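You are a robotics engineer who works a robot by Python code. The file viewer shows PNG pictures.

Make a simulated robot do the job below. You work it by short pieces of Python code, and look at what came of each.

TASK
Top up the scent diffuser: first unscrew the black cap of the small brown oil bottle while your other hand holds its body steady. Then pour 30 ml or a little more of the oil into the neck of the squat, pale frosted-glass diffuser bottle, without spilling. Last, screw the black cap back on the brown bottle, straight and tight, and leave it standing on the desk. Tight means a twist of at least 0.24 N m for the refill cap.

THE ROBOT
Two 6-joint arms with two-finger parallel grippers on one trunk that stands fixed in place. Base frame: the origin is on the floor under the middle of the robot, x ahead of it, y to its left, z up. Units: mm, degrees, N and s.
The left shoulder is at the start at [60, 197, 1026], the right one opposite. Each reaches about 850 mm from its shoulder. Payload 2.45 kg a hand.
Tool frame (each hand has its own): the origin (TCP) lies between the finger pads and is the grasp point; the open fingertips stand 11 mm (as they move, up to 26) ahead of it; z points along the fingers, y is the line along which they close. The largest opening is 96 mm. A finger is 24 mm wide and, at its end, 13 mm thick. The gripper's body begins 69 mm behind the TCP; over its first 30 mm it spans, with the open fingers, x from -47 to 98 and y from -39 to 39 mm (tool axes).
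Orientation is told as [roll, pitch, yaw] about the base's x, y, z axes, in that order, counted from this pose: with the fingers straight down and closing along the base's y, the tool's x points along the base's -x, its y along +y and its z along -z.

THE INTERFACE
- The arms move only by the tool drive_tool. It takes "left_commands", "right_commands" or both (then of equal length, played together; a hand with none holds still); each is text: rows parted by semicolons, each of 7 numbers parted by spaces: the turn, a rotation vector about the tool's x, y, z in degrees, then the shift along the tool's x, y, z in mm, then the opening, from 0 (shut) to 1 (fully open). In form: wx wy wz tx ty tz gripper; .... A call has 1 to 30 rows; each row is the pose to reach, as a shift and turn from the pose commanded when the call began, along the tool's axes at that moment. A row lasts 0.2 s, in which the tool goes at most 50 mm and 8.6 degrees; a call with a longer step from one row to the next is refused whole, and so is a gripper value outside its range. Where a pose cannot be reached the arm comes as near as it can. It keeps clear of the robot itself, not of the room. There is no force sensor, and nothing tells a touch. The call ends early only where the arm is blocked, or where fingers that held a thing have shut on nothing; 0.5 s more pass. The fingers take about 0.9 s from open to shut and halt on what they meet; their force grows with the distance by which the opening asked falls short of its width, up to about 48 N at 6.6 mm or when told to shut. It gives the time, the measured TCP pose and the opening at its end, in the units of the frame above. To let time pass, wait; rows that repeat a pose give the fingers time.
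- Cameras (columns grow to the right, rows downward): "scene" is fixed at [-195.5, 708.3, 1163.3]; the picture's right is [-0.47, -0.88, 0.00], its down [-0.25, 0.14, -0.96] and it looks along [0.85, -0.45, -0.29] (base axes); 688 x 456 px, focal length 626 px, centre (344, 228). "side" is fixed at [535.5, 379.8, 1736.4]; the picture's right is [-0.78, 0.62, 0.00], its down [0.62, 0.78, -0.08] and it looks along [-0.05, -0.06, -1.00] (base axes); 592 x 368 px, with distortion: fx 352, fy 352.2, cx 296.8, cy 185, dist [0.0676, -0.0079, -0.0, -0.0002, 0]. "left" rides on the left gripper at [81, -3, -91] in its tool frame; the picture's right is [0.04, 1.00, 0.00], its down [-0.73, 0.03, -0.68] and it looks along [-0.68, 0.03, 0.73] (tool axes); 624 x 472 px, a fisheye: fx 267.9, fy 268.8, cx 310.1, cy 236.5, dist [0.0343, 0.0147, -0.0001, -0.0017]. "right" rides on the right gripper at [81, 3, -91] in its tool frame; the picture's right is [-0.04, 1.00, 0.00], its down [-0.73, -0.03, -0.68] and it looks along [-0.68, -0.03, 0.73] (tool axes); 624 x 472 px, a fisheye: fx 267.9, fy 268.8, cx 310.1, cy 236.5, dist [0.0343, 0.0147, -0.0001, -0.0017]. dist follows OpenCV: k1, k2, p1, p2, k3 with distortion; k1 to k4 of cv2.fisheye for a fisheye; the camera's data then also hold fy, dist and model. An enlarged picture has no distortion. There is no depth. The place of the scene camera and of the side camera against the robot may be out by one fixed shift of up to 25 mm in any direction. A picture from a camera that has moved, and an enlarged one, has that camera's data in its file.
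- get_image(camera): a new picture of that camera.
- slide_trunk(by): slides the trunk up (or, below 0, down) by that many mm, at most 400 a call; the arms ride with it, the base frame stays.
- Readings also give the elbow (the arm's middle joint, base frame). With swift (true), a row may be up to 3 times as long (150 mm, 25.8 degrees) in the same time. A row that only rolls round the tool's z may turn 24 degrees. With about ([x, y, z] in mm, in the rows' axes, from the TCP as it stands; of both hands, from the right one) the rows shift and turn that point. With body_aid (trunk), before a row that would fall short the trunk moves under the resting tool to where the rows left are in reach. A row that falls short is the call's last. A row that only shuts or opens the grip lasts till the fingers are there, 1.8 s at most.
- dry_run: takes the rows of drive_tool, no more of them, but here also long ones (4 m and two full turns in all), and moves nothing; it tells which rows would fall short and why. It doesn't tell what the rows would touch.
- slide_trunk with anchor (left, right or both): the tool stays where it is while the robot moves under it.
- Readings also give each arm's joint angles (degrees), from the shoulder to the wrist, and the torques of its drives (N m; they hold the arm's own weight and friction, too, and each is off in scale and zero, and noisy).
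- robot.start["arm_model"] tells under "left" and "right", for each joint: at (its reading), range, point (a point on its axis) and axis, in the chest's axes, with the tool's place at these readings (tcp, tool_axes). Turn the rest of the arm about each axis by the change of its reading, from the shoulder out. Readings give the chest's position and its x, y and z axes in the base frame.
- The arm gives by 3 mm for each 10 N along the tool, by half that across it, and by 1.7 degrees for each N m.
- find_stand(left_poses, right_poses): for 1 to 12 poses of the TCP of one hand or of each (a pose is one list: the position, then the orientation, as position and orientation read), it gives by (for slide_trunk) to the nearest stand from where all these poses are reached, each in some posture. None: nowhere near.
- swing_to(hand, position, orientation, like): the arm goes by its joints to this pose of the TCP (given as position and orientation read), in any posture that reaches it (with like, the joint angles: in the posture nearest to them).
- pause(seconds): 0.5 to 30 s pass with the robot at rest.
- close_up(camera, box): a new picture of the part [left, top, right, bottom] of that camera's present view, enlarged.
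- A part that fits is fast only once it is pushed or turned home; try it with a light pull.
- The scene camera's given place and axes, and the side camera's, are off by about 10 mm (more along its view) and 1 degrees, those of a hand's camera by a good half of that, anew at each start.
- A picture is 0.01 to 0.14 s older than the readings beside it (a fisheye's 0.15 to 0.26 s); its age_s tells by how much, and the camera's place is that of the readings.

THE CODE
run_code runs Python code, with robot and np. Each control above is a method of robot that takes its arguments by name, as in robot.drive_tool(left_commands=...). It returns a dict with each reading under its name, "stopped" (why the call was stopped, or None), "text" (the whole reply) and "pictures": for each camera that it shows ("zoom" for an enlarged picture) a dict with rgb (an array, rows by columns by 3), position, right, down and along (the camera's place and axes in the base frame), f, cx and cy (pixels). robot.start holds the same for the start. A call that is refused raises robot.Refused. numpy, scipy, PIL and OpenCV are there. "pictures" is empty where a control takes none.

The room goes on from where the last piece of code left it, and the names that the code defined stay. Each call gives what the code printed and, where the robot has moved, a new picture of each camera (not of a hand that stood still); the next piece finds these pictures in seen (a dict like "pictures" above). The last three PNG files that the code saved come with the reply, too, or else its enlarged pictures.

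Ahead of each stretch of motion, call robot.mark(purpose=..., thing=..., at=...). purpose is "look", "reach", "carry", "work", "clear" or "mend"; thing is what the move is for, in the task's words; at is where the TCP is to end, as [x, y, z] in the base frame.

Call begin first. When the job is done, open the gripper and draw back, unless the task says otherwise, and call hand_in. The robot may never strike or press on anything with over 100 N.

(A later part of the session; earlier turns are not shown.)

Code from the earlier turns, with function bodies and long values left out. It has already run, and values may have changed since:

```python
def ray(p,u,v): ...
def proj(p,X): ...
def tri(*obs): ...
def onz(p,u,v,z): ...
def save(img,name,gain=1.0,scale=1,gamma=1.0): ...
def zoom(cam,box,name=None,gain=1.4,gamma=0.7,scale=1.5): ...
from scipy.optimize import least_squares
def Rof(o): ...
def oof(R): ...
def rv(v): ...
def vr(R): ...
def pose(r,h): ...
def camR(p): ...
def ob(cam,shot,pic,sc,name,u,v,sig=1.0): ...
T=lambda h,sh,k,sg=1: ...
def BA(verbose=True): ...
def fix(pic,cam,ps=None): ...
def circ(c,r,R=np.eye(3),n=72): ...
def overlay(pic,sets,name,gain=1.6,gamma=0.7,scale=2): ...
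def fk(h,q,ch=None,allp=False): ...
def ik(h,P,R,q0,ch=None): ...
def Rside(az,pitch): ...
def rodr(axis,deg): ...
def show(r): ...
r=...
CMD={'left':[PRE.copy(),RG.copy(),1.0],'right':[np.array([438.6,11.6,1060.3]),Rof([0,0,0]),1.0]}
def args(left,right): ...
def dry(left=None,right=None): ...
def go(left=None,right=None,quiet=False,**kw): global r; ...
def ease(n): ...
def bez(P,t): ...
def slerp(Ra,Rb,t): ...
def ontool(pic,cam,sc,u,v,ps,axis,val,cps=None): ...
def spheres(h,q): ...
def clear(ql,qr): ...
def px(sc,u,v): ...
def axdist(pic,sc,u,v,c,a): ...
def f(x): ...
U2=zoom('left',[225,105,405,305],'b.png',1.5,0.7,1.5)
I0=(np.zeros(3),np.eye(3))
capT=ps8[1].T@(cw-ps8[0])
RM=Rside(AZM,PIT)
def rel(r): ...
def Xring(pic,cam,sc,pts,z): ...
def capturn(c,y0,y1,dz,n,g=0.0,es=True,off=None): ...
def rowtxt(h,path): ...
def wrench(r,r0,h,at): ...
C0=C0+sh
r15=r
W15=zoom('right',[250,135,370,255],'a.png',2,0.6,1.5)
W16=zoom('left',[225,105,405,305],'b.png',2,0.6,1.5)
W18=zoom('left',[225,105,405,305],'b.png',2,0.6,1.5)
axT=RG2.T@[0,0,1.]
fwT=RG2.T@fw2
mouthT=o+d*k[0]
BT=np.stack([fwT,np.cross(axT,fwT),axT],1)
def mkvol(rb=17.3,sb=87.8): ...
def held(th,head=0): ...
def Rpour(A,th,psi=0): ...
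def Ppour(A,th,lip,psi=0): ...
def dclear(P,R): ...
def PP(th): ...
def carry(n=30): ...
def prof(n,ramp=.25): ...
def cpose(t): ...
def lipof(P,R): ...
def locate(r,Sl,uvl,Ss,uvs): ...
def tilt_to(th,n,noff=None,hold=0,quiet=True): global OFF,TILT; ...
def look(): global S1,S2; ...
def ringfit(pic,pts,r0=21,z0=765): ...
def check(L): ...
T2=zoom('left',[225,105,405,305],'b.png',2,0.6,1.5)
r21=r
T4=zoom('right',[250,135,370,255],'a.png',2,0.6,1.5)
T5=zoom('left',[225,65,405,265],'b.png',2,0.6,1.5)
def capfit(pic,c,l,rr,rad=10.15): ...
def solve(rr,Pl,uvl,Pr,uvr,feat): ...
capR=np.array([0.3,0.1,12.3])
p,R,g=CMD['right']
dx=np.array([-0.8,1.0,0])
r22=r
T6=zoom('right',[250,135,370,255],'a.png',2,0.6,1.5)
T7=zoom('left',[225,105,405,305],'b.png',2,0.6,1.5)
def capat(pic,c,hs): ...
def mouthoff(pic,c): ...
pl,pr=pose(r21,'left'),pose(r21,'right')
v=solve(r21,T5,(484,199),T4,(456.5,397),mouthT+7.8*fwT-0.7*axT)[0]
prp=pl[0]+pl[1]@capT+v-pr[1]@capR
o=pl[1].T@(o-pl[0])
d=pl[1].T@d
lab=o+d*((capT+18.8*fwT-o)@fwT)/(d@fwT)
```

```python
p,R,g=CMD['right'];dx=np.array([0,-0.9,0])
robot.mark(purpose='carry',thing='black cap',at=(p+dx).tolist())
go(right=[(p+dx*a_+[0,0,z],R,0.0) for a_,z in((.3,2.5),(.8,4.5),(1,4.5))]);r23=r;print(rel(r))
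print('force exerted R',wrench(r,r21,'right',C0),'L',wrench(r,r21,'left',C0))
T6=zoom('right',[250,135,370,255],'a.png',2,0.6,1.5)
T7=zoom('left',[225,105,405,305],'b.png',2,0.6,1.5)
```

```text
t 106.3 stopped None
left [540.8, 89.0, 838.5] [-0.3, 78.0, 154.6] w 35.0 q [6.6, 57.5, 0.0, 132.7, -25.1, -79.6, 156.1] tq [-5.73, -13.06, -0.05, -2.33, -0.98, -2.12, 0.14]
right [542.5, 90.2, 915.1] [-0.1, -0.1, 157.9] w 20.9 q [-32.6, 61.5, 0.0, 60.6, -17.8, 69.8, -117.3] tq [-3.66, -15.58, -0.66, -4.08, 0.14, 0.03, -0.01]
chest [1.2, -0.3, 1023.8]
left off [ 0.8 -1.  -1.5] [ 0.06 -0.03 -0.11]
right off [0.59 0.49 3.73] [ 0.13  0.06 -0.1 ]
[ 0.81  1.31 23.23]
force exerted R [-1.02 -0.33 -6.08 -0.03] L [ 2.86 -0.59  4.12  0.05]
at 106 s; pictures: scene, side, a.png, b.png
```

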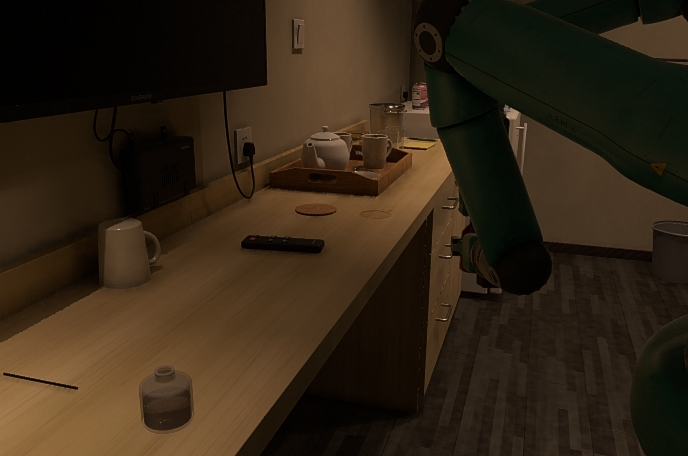

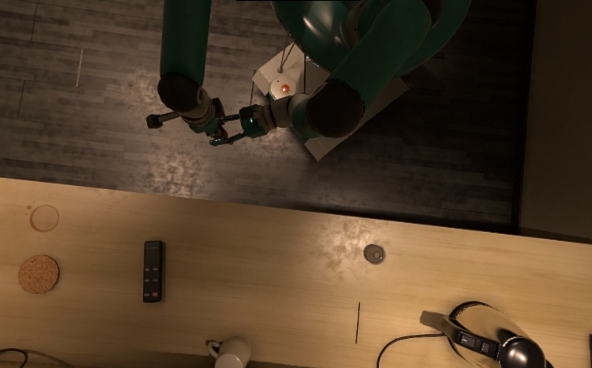

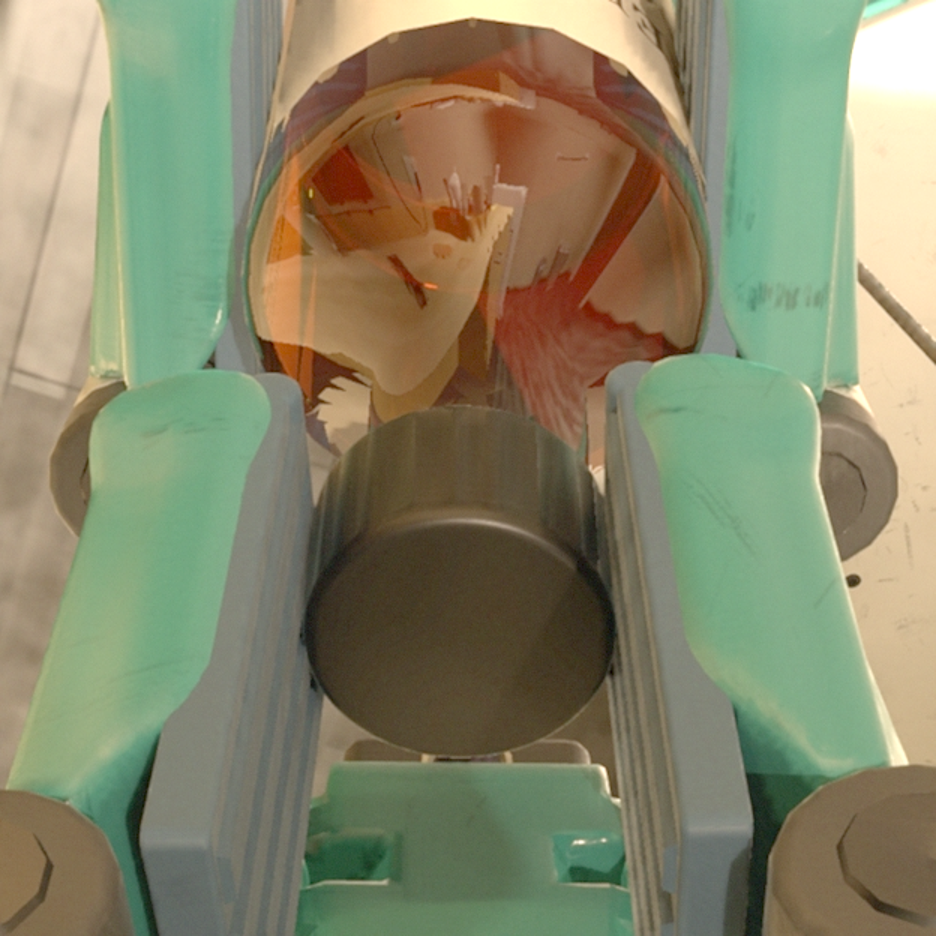

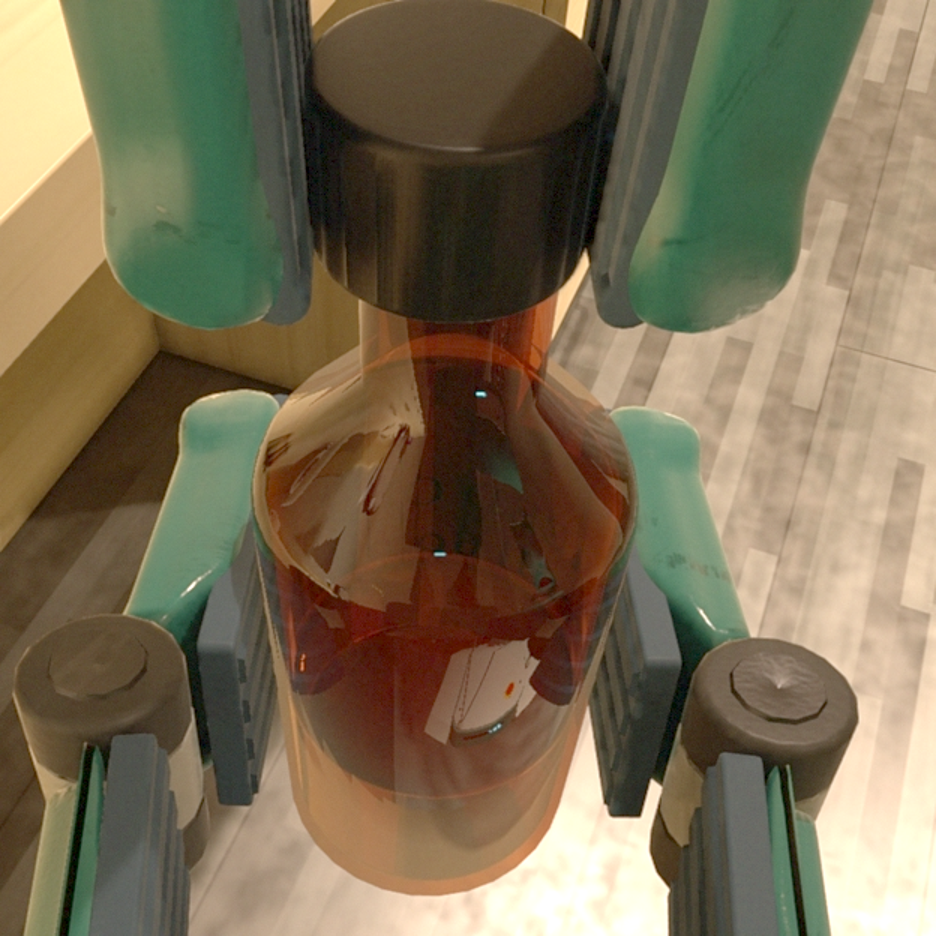

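```python
p,R,g=CMD['right'];dx=np.array([0.2,-0.2,0])
robot.mark(purpose='mend',thing='black cap',at=(p+dx+[0,0,4]).tolist())
go(right=[(p+dx*a_+[0,0,z],R,0.0) for a_,z in((.5,2),(1,3.6),(1,4))]);r24=r;print(rel(r))
print('force exerted R',wrench(r,r21,'right',C0),'L',wrench(r,r21,'left',C0))
T6=zoom('right',[250,125,380,255],'a.png',2,0.6,1.5)
T7=zoom('left',[225,65,405,265],'b.png',2,0.6,1.5)
```

```text
t 107.0 stopped None
left [542.1, 90.2, 839.9] [0.2, 78.2, 155.1] w 35.0 q [6.6, 57.4, 0.0, 132.8, -25.1, -79.6, 156.2] tq [-4.94, -11.15, 0.12, -0.88, -0.76, -1.16, 0.04]
right [541.8, 89.7, 916.1] [0.0, -0.3, 157.8] w 20.9 q [-32.5, 61.5, 0.0, 60.3, -17.7, 70.3, -117.5] tq [-4.75, -18.56, -0.74, -5.82, 0.1, -0.16, -0.05]
chest [1.2, -0.2, 1023.8]
left off [ 2.1  0.2 -0.1] [-0.12 -0.16 -0.1 ]
right off [-0.31  0.19  0.73] [ 0.11  0.28 -0.2 ]
[-1.06 -0.55 22.83]
force exerted R [-0.38  0.12 -0.54  0.01] L [ 0.44  0.15 -0.31 -0.1 ]
at 107 s; pictures: scene, side, a.png, b.png
```

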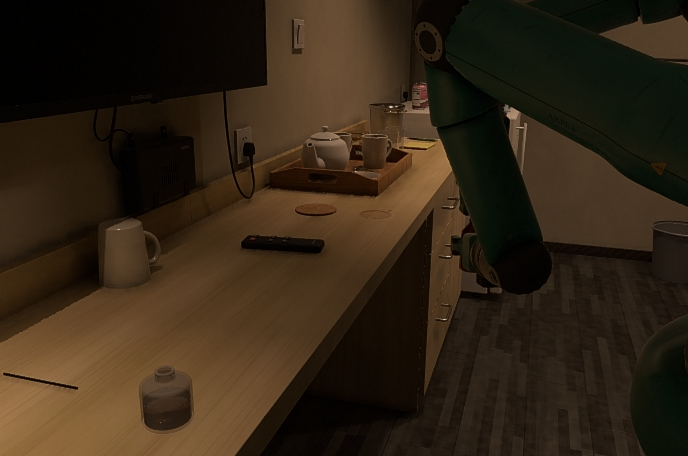

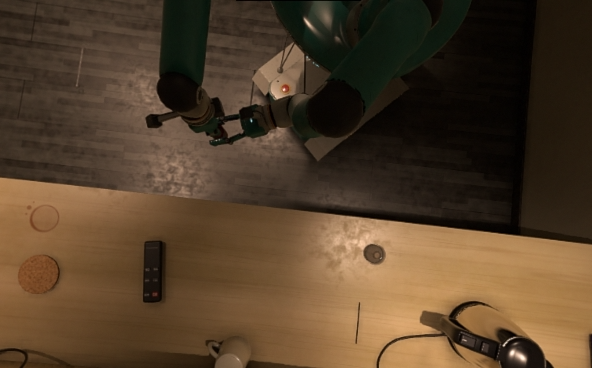

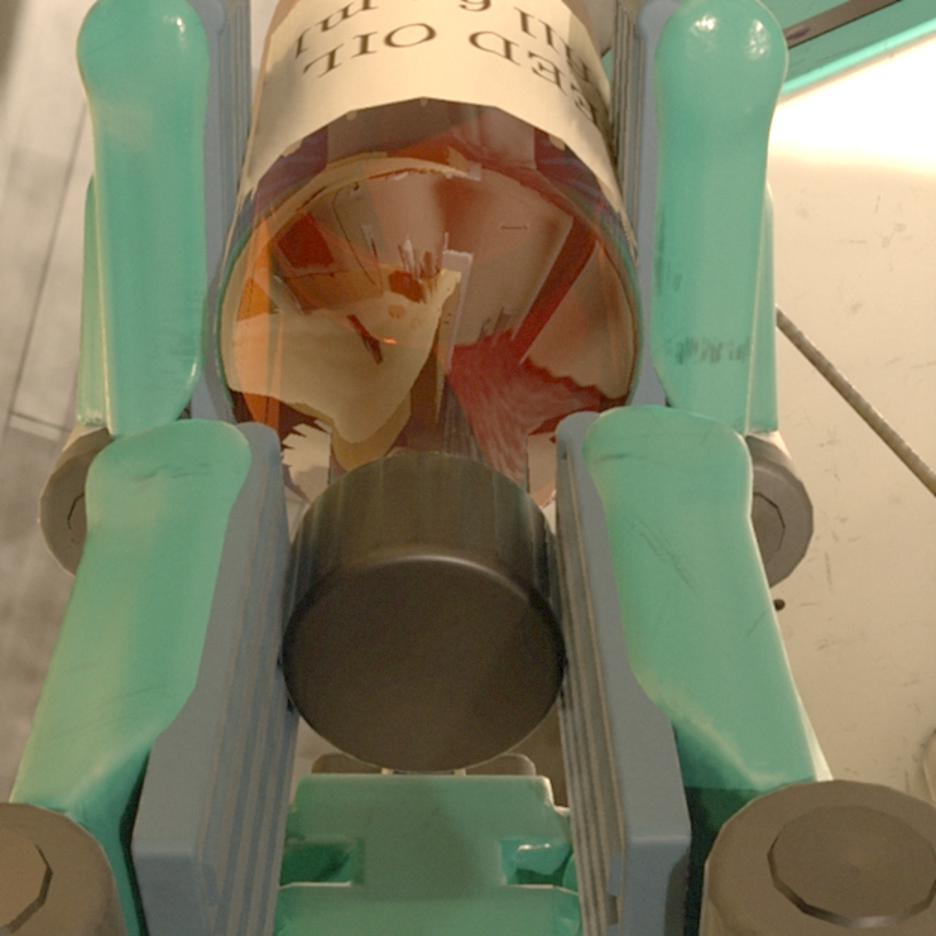

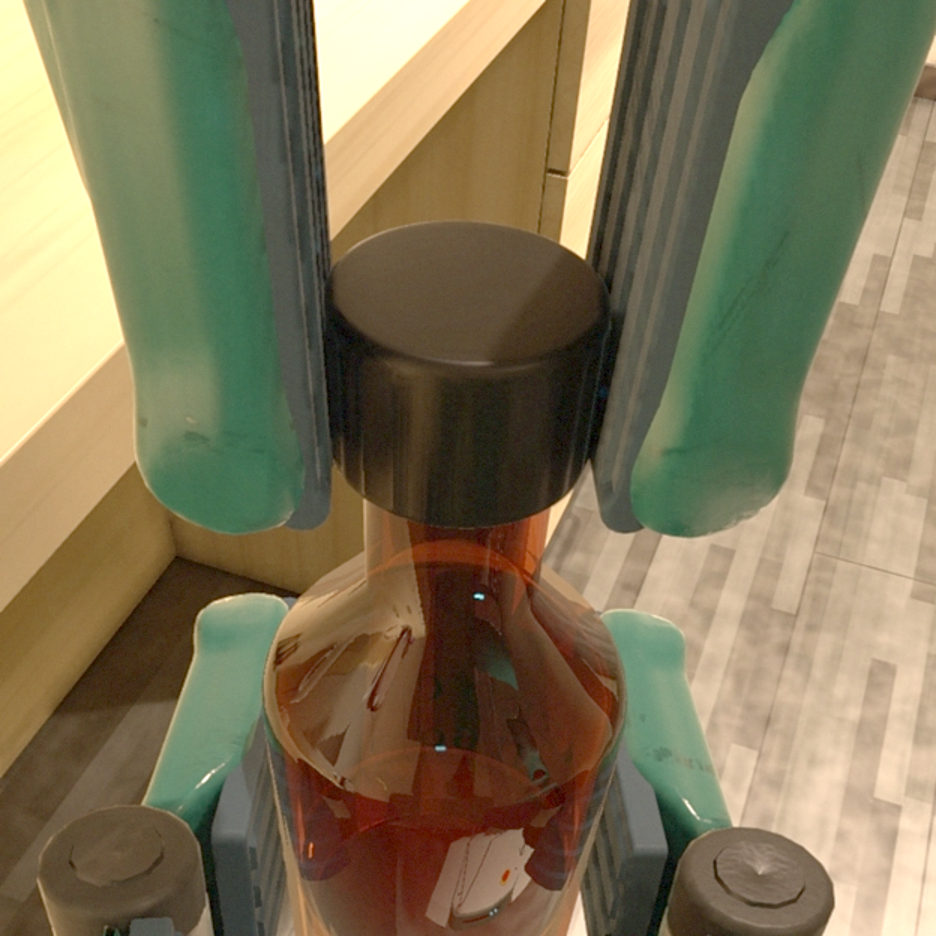

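```python
v,vb,e=solve(r24,T7,(470,292),T6,(425,97),lab);print(v,vb,e)
mo=np.array([-0.1,-0.25,0]);err=RM@BT@((vb-mo)*[1,1,0]);err[2]=0;print('err',err)
if np.linalg.norm(err)<1.2:
    p,R,g=CMD['right'];dx=-err*0.7
    robot.mark(purpose='carry',thing='black cap',at=(p+dx-[0,0,6]).tolist())
    go(right=[(p+dx*a_-[0,0,z],R,0.0) for a_,z in((1,0.3),(1,1.3),(1,2.8),(1,4.4),(1,5.6),(1,6))]);r25=r;print(rel(r))
    print('force exerted R',wrench(r,r21,'right',C0),'L',wrench(r,r21,'left',C0))
    T8=zoom('right',[250,135,370,255],'a.png',2,0.6,1.5)
    T9=zoom('left',[225,105,405,305],'b.png',2,0.6,1.5)
```

```text
[-0.53  0.07  9.03] [-0.47 -0.17  9.03] 0.023011735969542146
err [-0.31  0.23  0.  ]
t 108.4 stopped None
left [541.5, 89.4, 837.6] [0.7, 77.8, 155.7] w 35.0 q [6.7, 57.5, 0.0, 132.7, -25.1, -79.4, 156.2] tq [-6.38, -12.67, 0.09, -2.38, -1.36, -2.29, 0.02]
right [542.4, 88.7, 913.9] [0.0, 0.0, 157.8] w 20.9 q [-32.4, 61.4, 0.0, 61.1, -17.9, 69.5, -117.3] tq [-3.99, -15.44, -0.53, -3.84, 0.15, -0.31, 0.03]
chest [1.2, -0.3, 1023.8]
left off [ 1.5 -0.6 -2.4] [-0.05  0.24  0.02]
right off [ 0.07 -0.65  4.53] [ 0.   0.  -0.2]
[-0.24 -0.69 22.94]
force exerted R [-0.15  0.7  -6.93 -0.06] L [ 2.17 -1.88  5.32  0.06]
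at 108 s; pictures: scene, side, a.png, b.png
```

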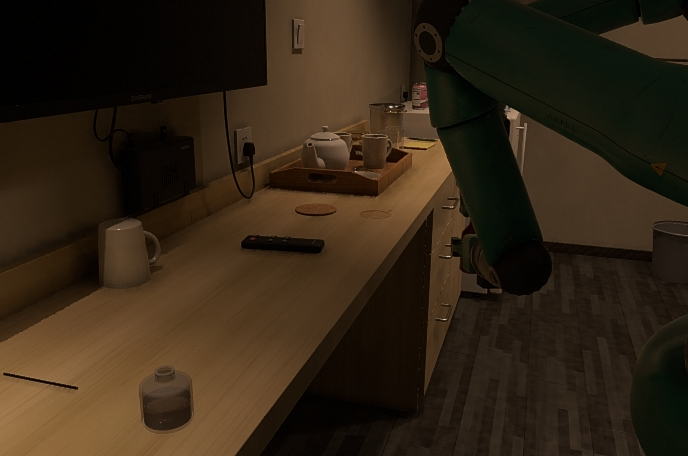

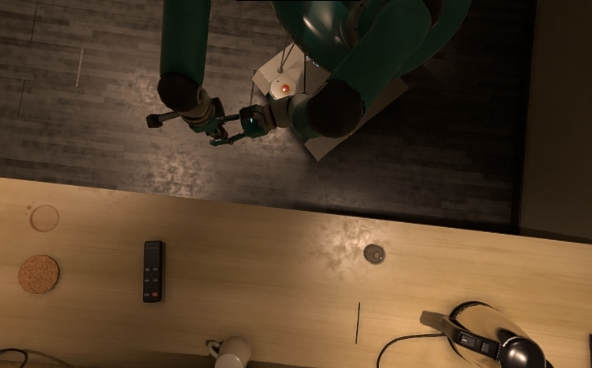

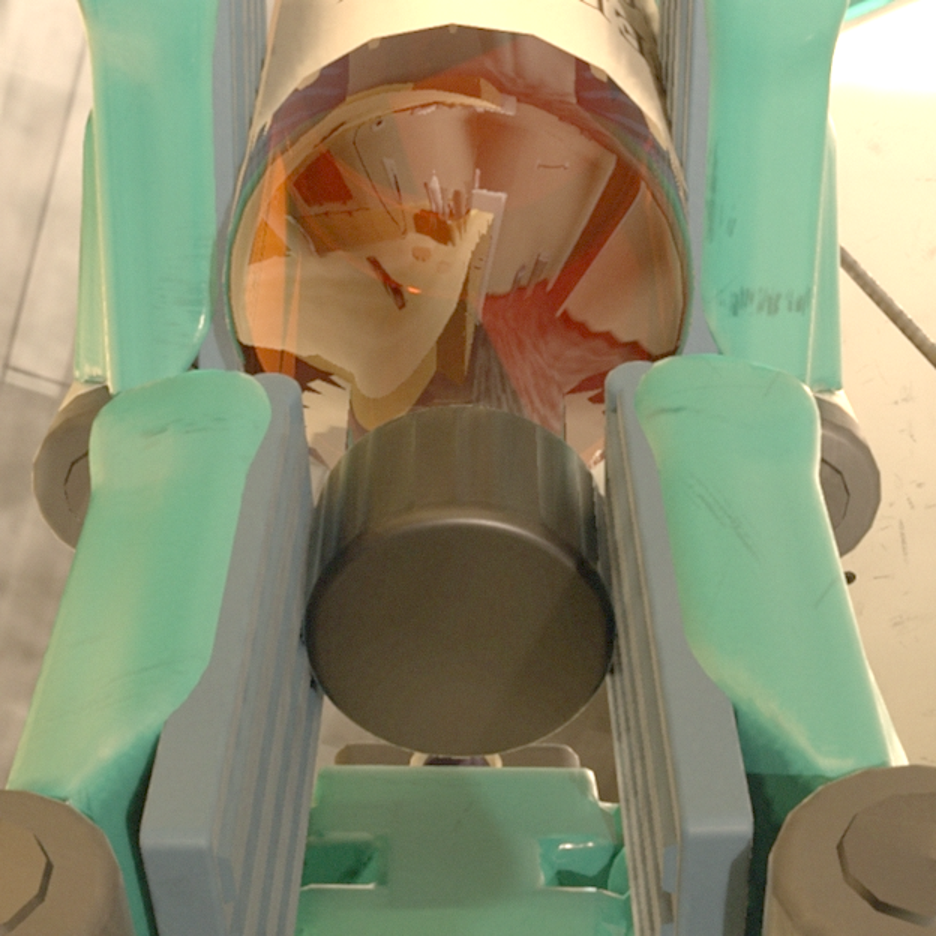

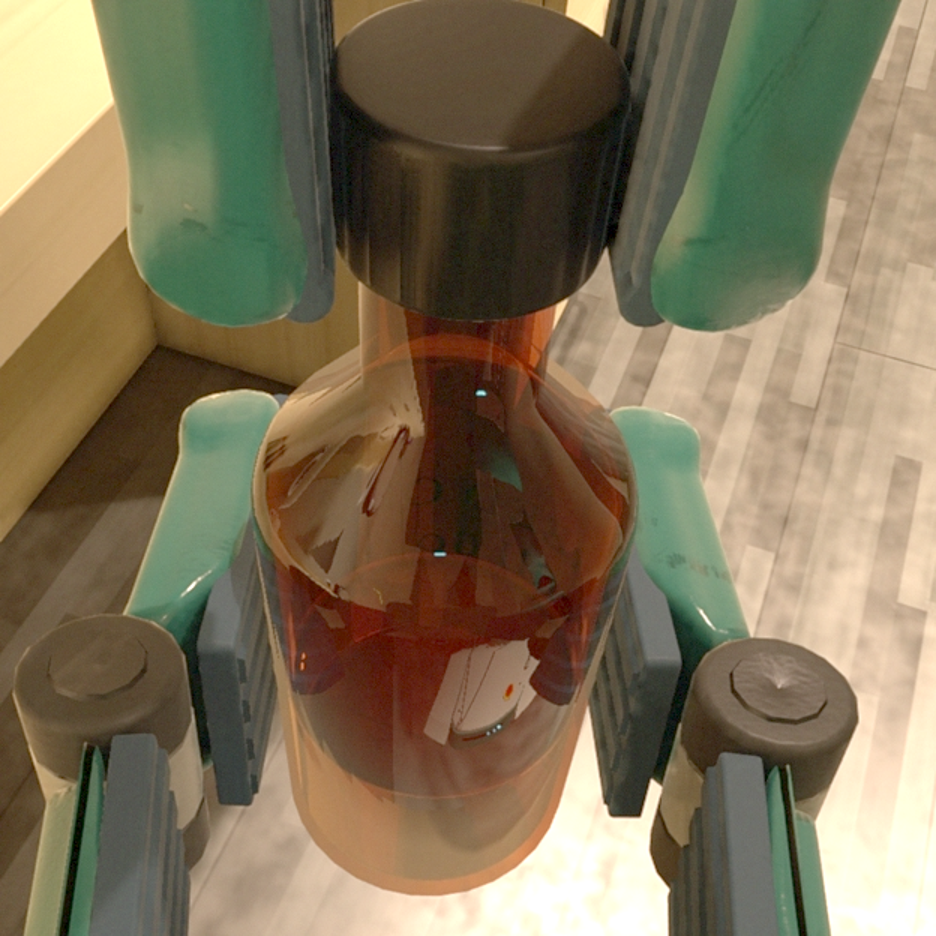

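```python
v,vb,e=solve(r25,T9,(482,75),T8,(453,24),lab);print(v,vb,e)
err=RM@BT@((vb-np.array([0.25,-0.15,0]))*[1,1,0]);err[2]=0;print('err',err)
p,R,g=CMD['right'];C3=p+R@capR;YAW=158
pp=capturn(C3,158,183,0,6);pp=[(p_-err*min(1,(i+1)/4),R_,g_) for i,(p_,R_,g_) in enumerate(pp)]
robot.mark(purpose='work',thing='black cap',at=pp[-1][0].tolist())
go(right=pp);r26=r;YAW=183;print(rel(r))
print('force exerted R',wrench(r,r21,'right',C0),'L',wrench(r,r21,'left',C0))
T8=zoom('right',[250,135,370,255],'a.png',2,0.6,1.5)
T9=zoom('left',[225,105,405,305],'b.png',2,0.6,1.5)
```

```text
[-0.79 -0.58  8.77] [-0.5  -0.88  8.77] 0.0047172178188174315
err [-0.99 -0.34  0.  ]
t 109.8 stopped None
left [540.6, 90.2, 840.0] [0.4, 78.2, 155.4] w 35.0 q [6.6, 57.4, 0.0, 132.8, -25.1, -79.6, 156.2] tq [-4.95, -10.57, -0.06, -0.92, -0.86, -1.34, 0.0]
right [542.3, 88.2, 911.7] [-0.2, -0.2, -177.1] w 20.9 q [-32.4, 61.7, 0.0, 60.9, -17.9, 69.4, -142.3] tq [-5.79, -17.55, -0.89, -5.85, 0.18, -0.3, -0.02]
chest [1.2, -0.2, 1023.8]
left off [0.6 0.2 0. ] [-0.16 -0.15  0.01]
right off [-0.95 -1.37  2.33] [ 0.19  0.21 -0.1 ]
[ 0.92 -2.09 18.33]
force exerted R [-0.41  1.22 -1.36  0.01] L [-0.53 -0.1   0.36  0.  ]
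at 110 s; pictures: scene, right, side, a.png, b.png
```

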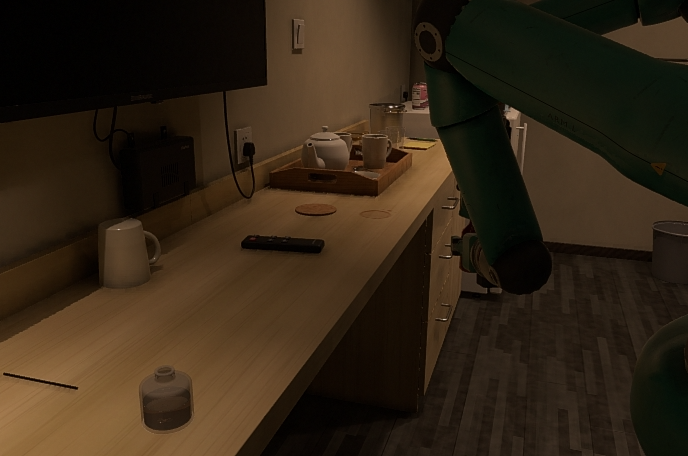

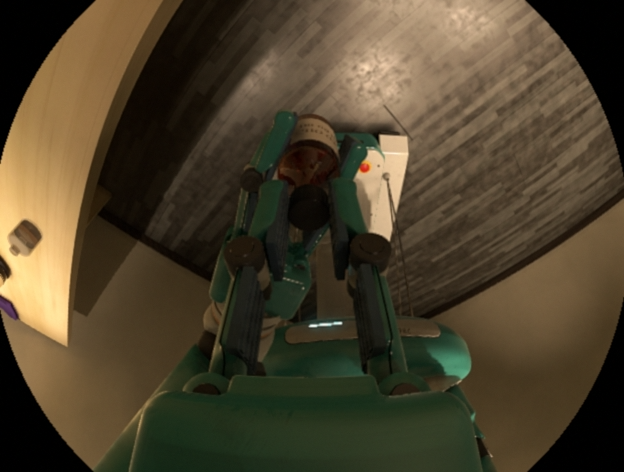

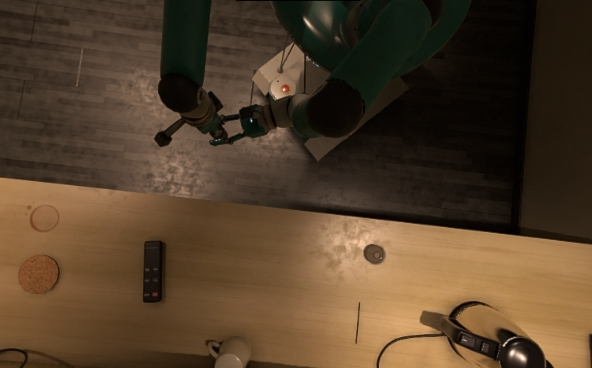

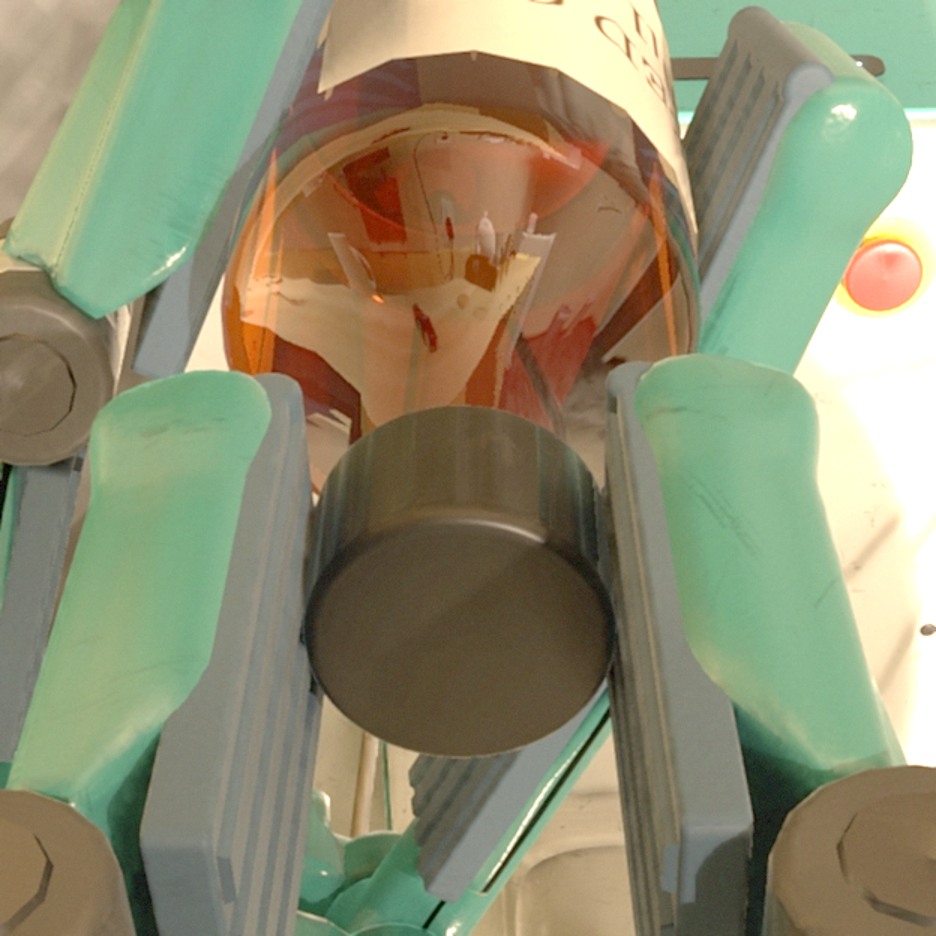

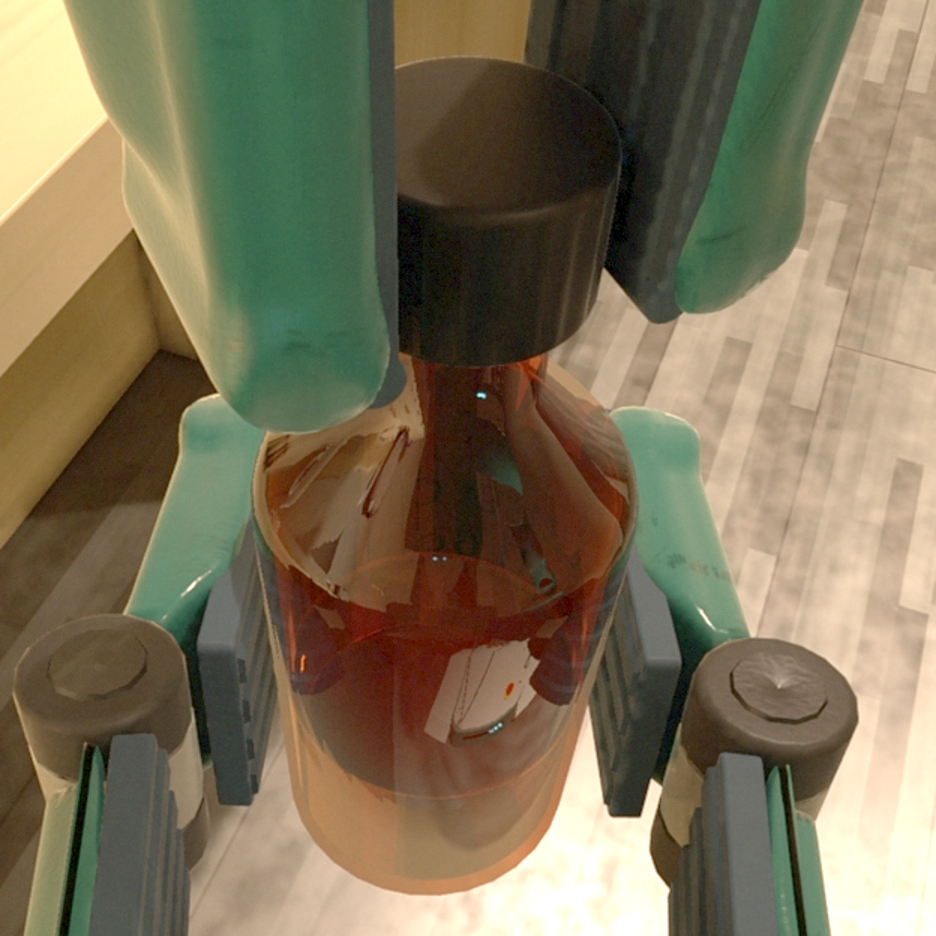

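```python
p,R,g=CMD['right'];C4=p+R@capR-[0,0,3]
pp=[(p-[0,0,1.5],R,0.0),(p-[0,0,3],R,0.0)]+capturn(C4,183,-22,-1.5,17)
robot.mark(purpose='work',thing='black cap',at=pp[-1][0].tolist())
go(right=pp);r27=r;YAW=-22;print(rel(r))
print('force exerted R',wrench(r,r21,'right',C0),'L',wrench(r,r21,'left',C0))
T8=zoom('right',[250,135,370,255],'a.png',2,0.6,1.5)
T9=zoom('left',[225,105,405,305],'b.png',2,0.6,1.5)
```

```text
t 113.8 stopped None
left [542.4, 90.0, 838.2] [0.6, 77.7, 155.7] w 35.0 q [6.5, 57.2, 0.0, 132.6, -24.9, -78.8, 156.5] tq [-5.53, -10.94, 0.14, -0.02, -1.15, -1.4, -0.04]
right [541.6, 89.4, 906.6] [-0.1, 0.3, -22.0] w 20.9 q [-32.2, 62.3, 0.0, 60.7, -17.9, 69.3, 62.5] tq [-3.34, -18.11, -0.86, -6.53, -0.35, -0.85, 0.01]
chest [1.1, -0.3, 1023.8]
left off [ 2.4  0.  -1.8] [0.01 0.33 0.11]
right off [-2.2   0.12  1.73] [0.02 0.32 0.  ]
[-2.02 -0.53 15.04]
force exerted R [ 3.32  0.26 -2.68 -0.05] L [-3.32 -0.78  1.27  0.16]
at 114 s; pictures: scene, right, side, a.png, b.png
```

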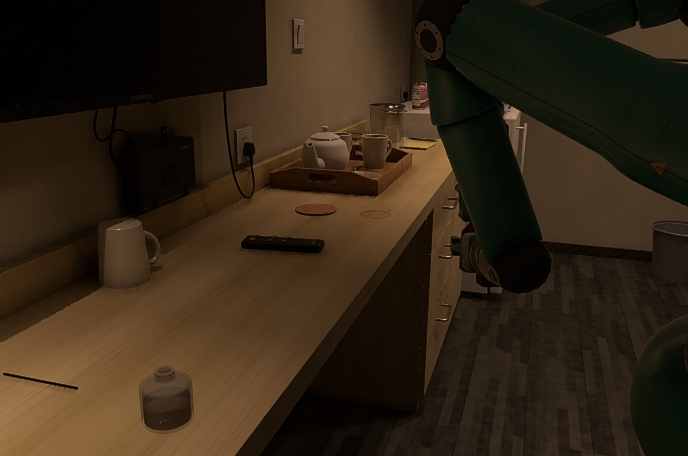

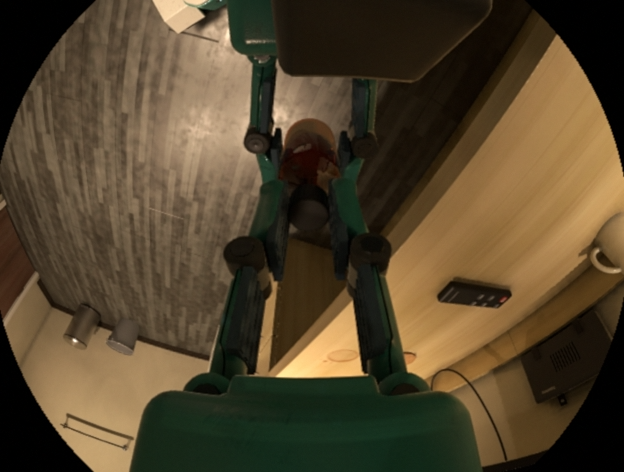

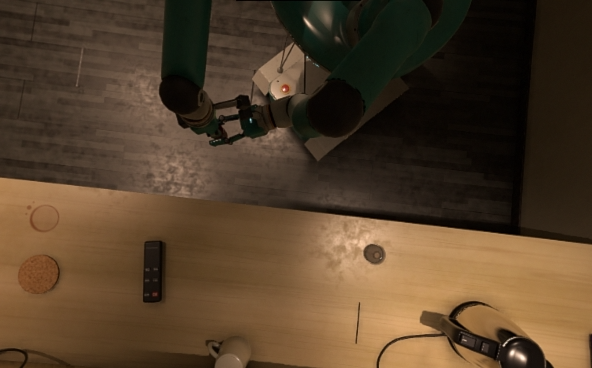

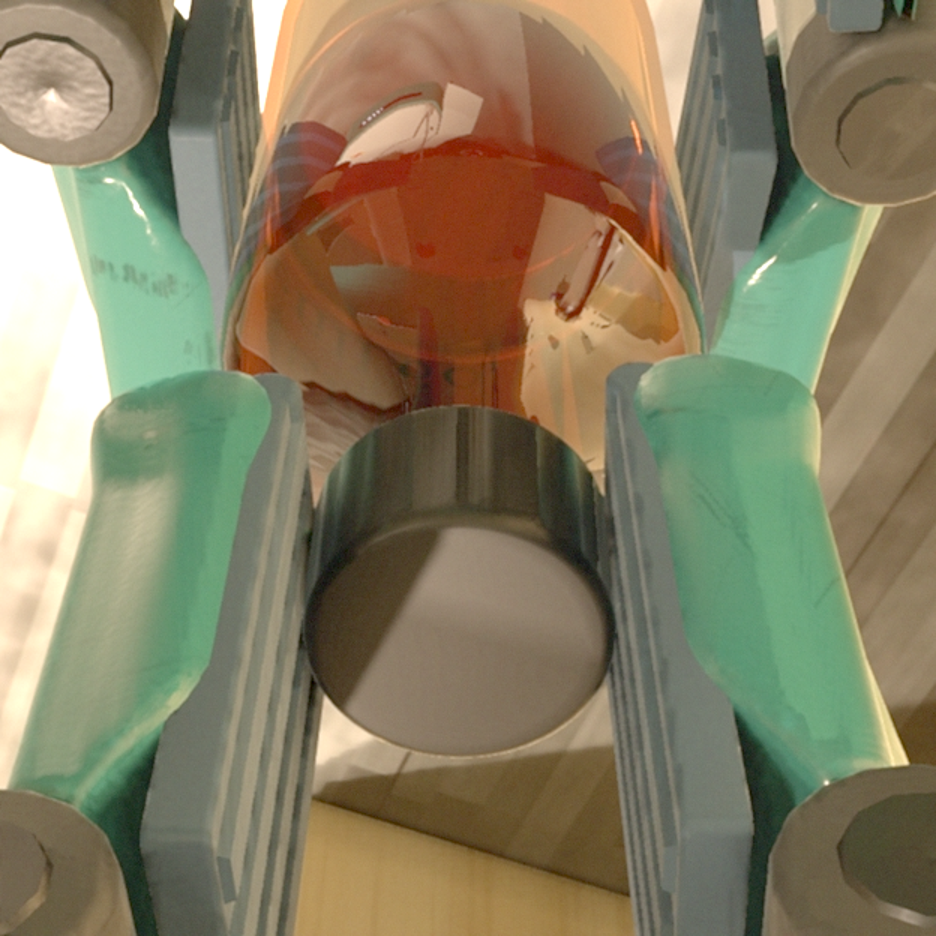

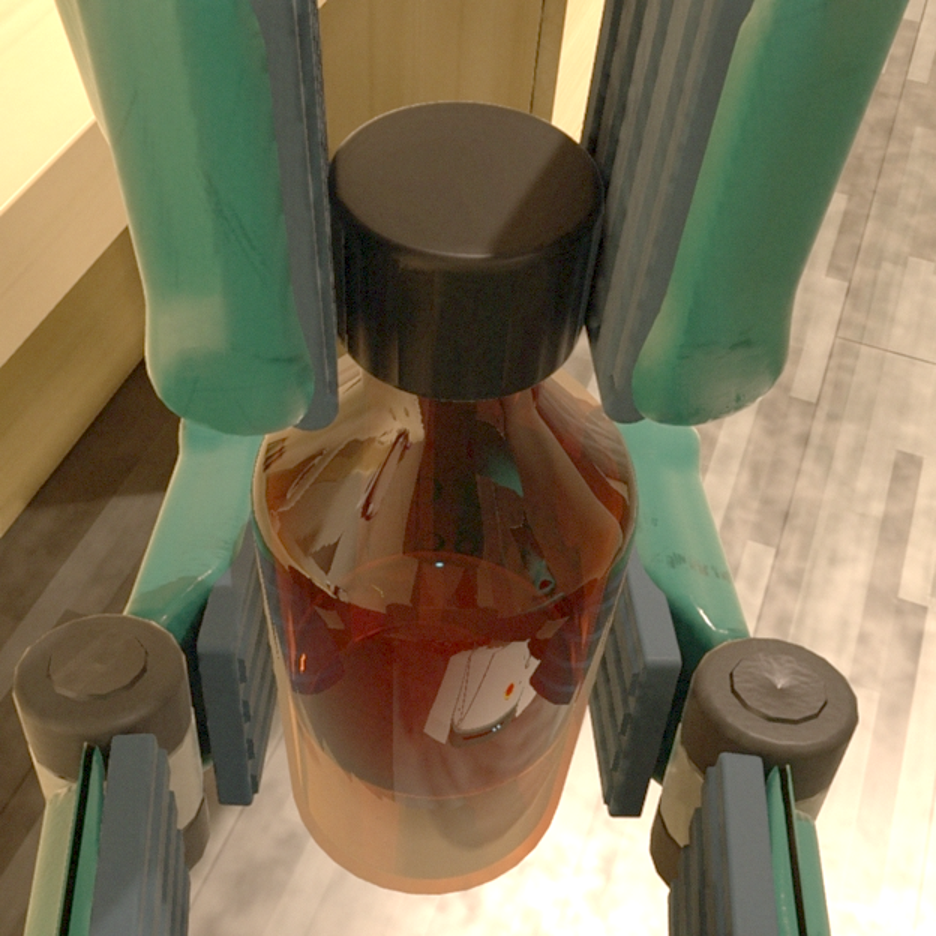

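```python
p,R,g=CMD['right'];C5=p+R@capR+[-1.0,0,1.0]
robot.mark(purpose='reach',thing='black cap',at=(p+[-1,0,1]).tolist())
back=capturn(C5,-22,128,0,11,g=0.34)
go(right=[(p,R,0.34)]+back);r28=r;YAW=128;print(rel(r))
T10=zoom('right',[250,135,370,255],'c.png',2,0.6,1.5)
p,R,g=CMD['right']
robot.mark(purpose='work',thing='black cap',at=(p-[0,0,1]).tolist())
go(right=[(p,R,0.0)]+capturn(C5,128,8,-0.9,10));r29=r;YAW=8;print(rel(r));C5=C5-[0,0,.9]
print('force exerted R',wrench(r,r21,'right',C0),'L',wrench(r,r21,'left',C0))
T8=zoom('right',[250,135,370,255],'a.png',2,0.6,1.5)
T9=zoom('left',[225,105,405,305],'b.png',2,0.6,1.5)
```

```text
t 116.8 stopped None
left [540.7, 89.4, 839.0] [0.5, 78.0, 155.5] w 35.0 q [6.6, 57.4, 0.0, 132.8, -25.1, -79.5, 156.2] tq [-4.93, -10.97, -0.13, -1.13, -0.8, -1.28, 0.0]
right [541.2, 89.6, 907.1] [0.2, -0.3, 128.2] w 32.3 q [-32.3, 61.9, 0.0, 61.4, -17.8, 68.9, -87.6] tq [-5.27, -19.02, -0.16, -5.76, 0.15, -0.17, 0.01]
chest [1.2, -0.2, 1023.8]
left off [ 0.7 -0.6 -1. ] [-0.09  0.04  0.01]
right off [-1.25 -0.18  1.23] [0.11 0.34 0.2 ]
[-0.45  0.17 14.73]
t 120.1 stopped None
left [541.0, 90.4, 839.5] [0.1, 77.9, 155.0] w 35.0 q [6.6, 57.2, 0.0, 133.0, -25.1, -79.4, 156.1] tq [-4.64, -11.22, 0.07, -1.79, -0.16, -1.09, 0.0]
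right [542.3, 88.8, 904.6] [0.3, -0.1, 7.8] w 20.7 q [-32.2, 61.8, 0.0, 61.7, -18.1, 68.3, 32.9] tq [-5.39, -18.78, -0.39, -5.74, 0.27, 0.51, -0.02]
chest [1.2, -0.3, 1023.8]
left off [ 1.   0.4 -0.5] [ 0.02  0.1  -0.1 ]
right off [-0.57 -0.63 -0.37] [ 0.31 -0.06 -0.2 ]
[ 0.3  -1.52 11.73]
force exerted R [-3.04 -0.97  1.39 -0.01] L [ 3.84 -0.93 -1.56  0.23]
at 120 s; pictures: scene, right, side, c.png, a.png, b.png
```

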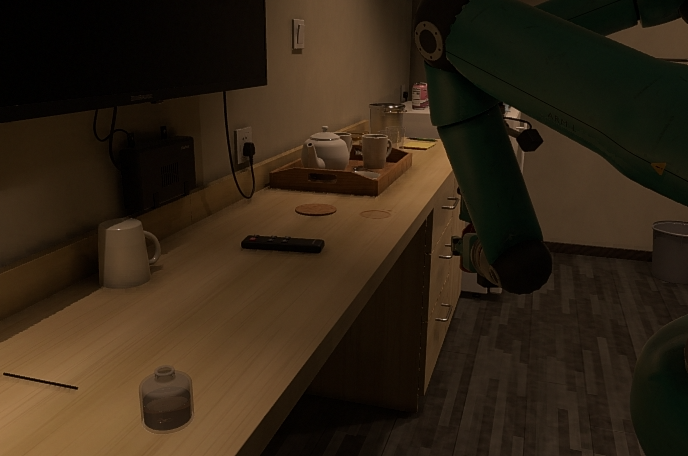

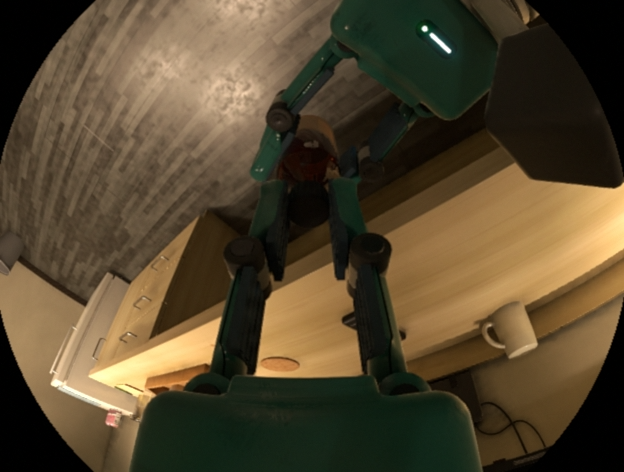

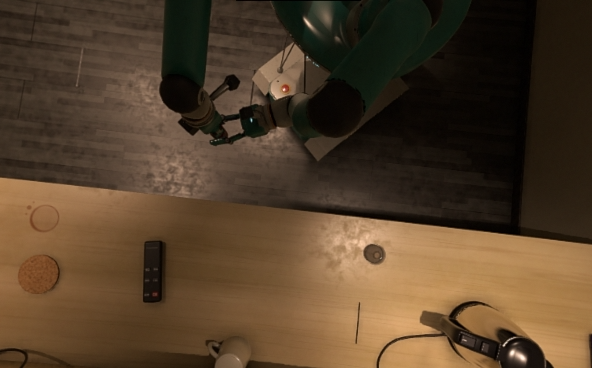

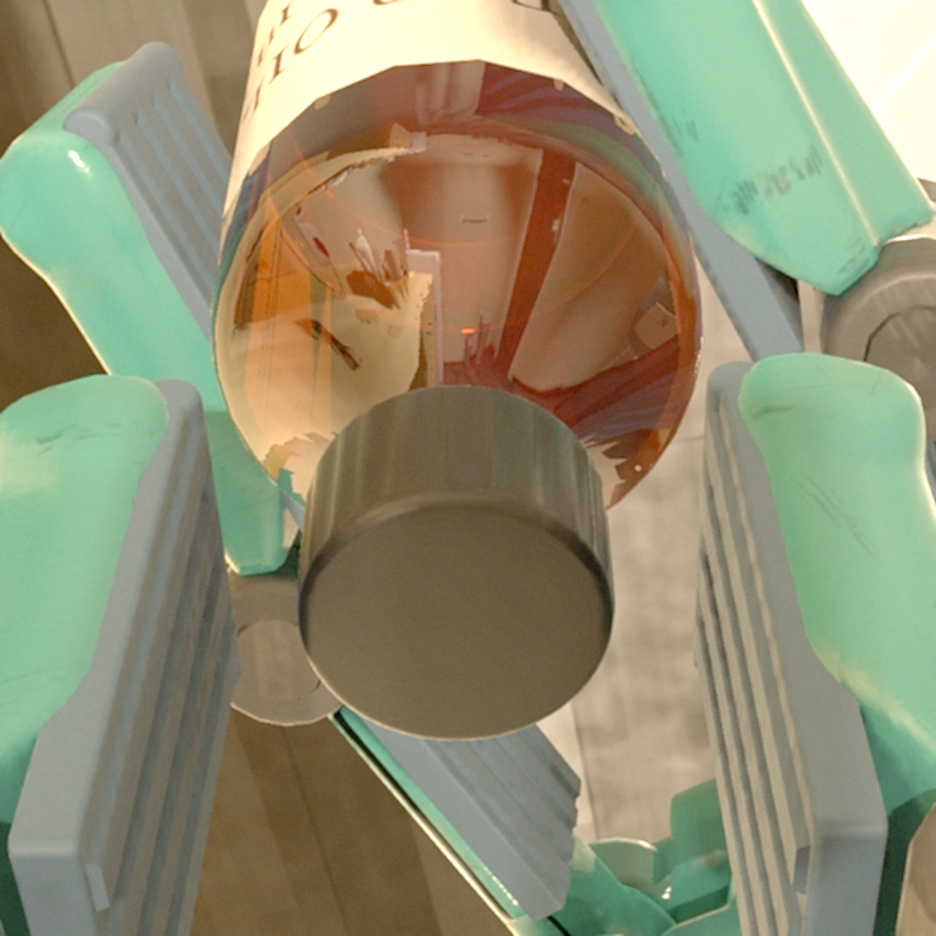

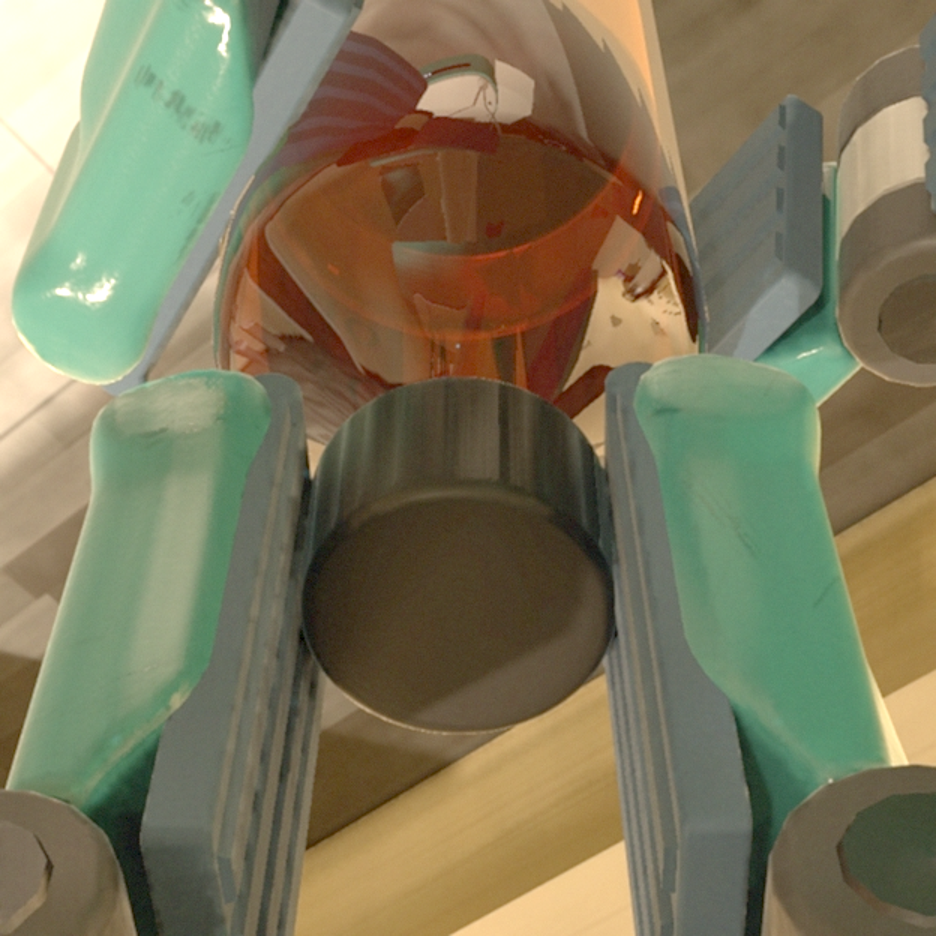

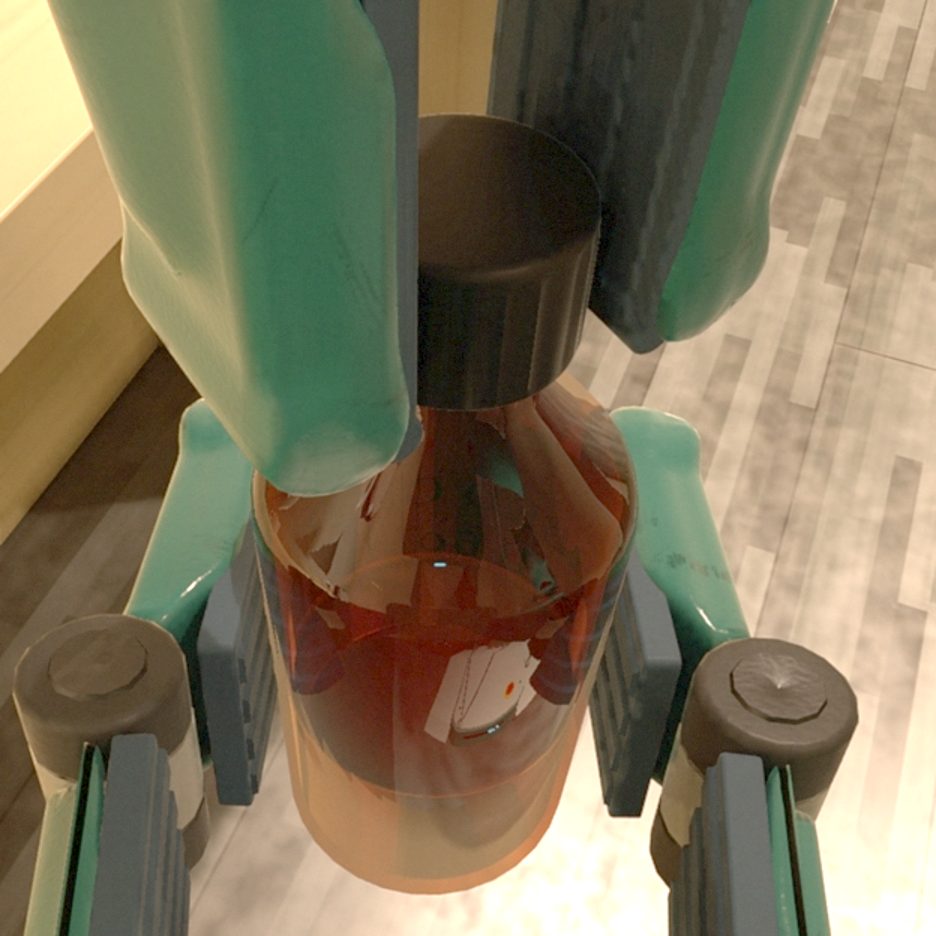

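```python
capR=np.array([1.3,0.1,12.8]);p,R,g=CMD['right'];C5=p+R@capR+[0.8,0.2,-0.3]
tq=0;H=[]
for i in range(9):
    st=10 if tq<0.10 else 4
    go(right=capturn(C5,YAW,YAW-st,-st*2.7/360,2,es=False),quiet=True);YAW-=st;C5=C5-[0,0,st*2.7/360]
    tq=r['right_joint torques'][6];H.append(tq)
    print(YAW,'meas',r['right_orientation'][2],'tq',tq,'w',r['right_gripper_width'],wrench(r,r21,'right',C0),wrench(r,r21,'left',C0))
    if tq>=0.38: break
T8=zoom('right',[250,135,370,255],'a.png',2,0.6,1.5)
T9=zoom('left',[225,105,405,305],'b.png',2,0.6,1.5)
```

```text
-2 meas -1.8 tq 0.12 w 20.7 [-1.53 -0.39  0.32 -0.15] [ 1.43  0.74 -1.54 -0.14]
-6 meas -5.6 tq 0.17 w 20.7 [ 0.39 -0.85  1.04 -0.21] [-0.48 -1.6  -1.38  0.66]
-10 meas -9.7 tq 0.19 w 20.7 [ 0.77  0.77  0.52 -0.2 ] [-1.26  0.07 -1.36  0.02]
-14 meas -13.7 tq 0.3 w 20.7 [ 0.11  1.72  0.84 -0.33] [-1.02 -2.72 -1.08  0.63]
-18 meas -17.3 tq 0.33 w 20.7 [ 1.15  0.54 -0.53 -0.37] [-0.36 -2.88 -0.17  0.67]
-22 meas -21.1 tq 0.41 w 20.7 [ 0.48  1.5   0.3  -0.45] [-0.78 -0.62 -0.69  0.11]
at 124 s; pictures: scene, right, side, a.png, b.png
```

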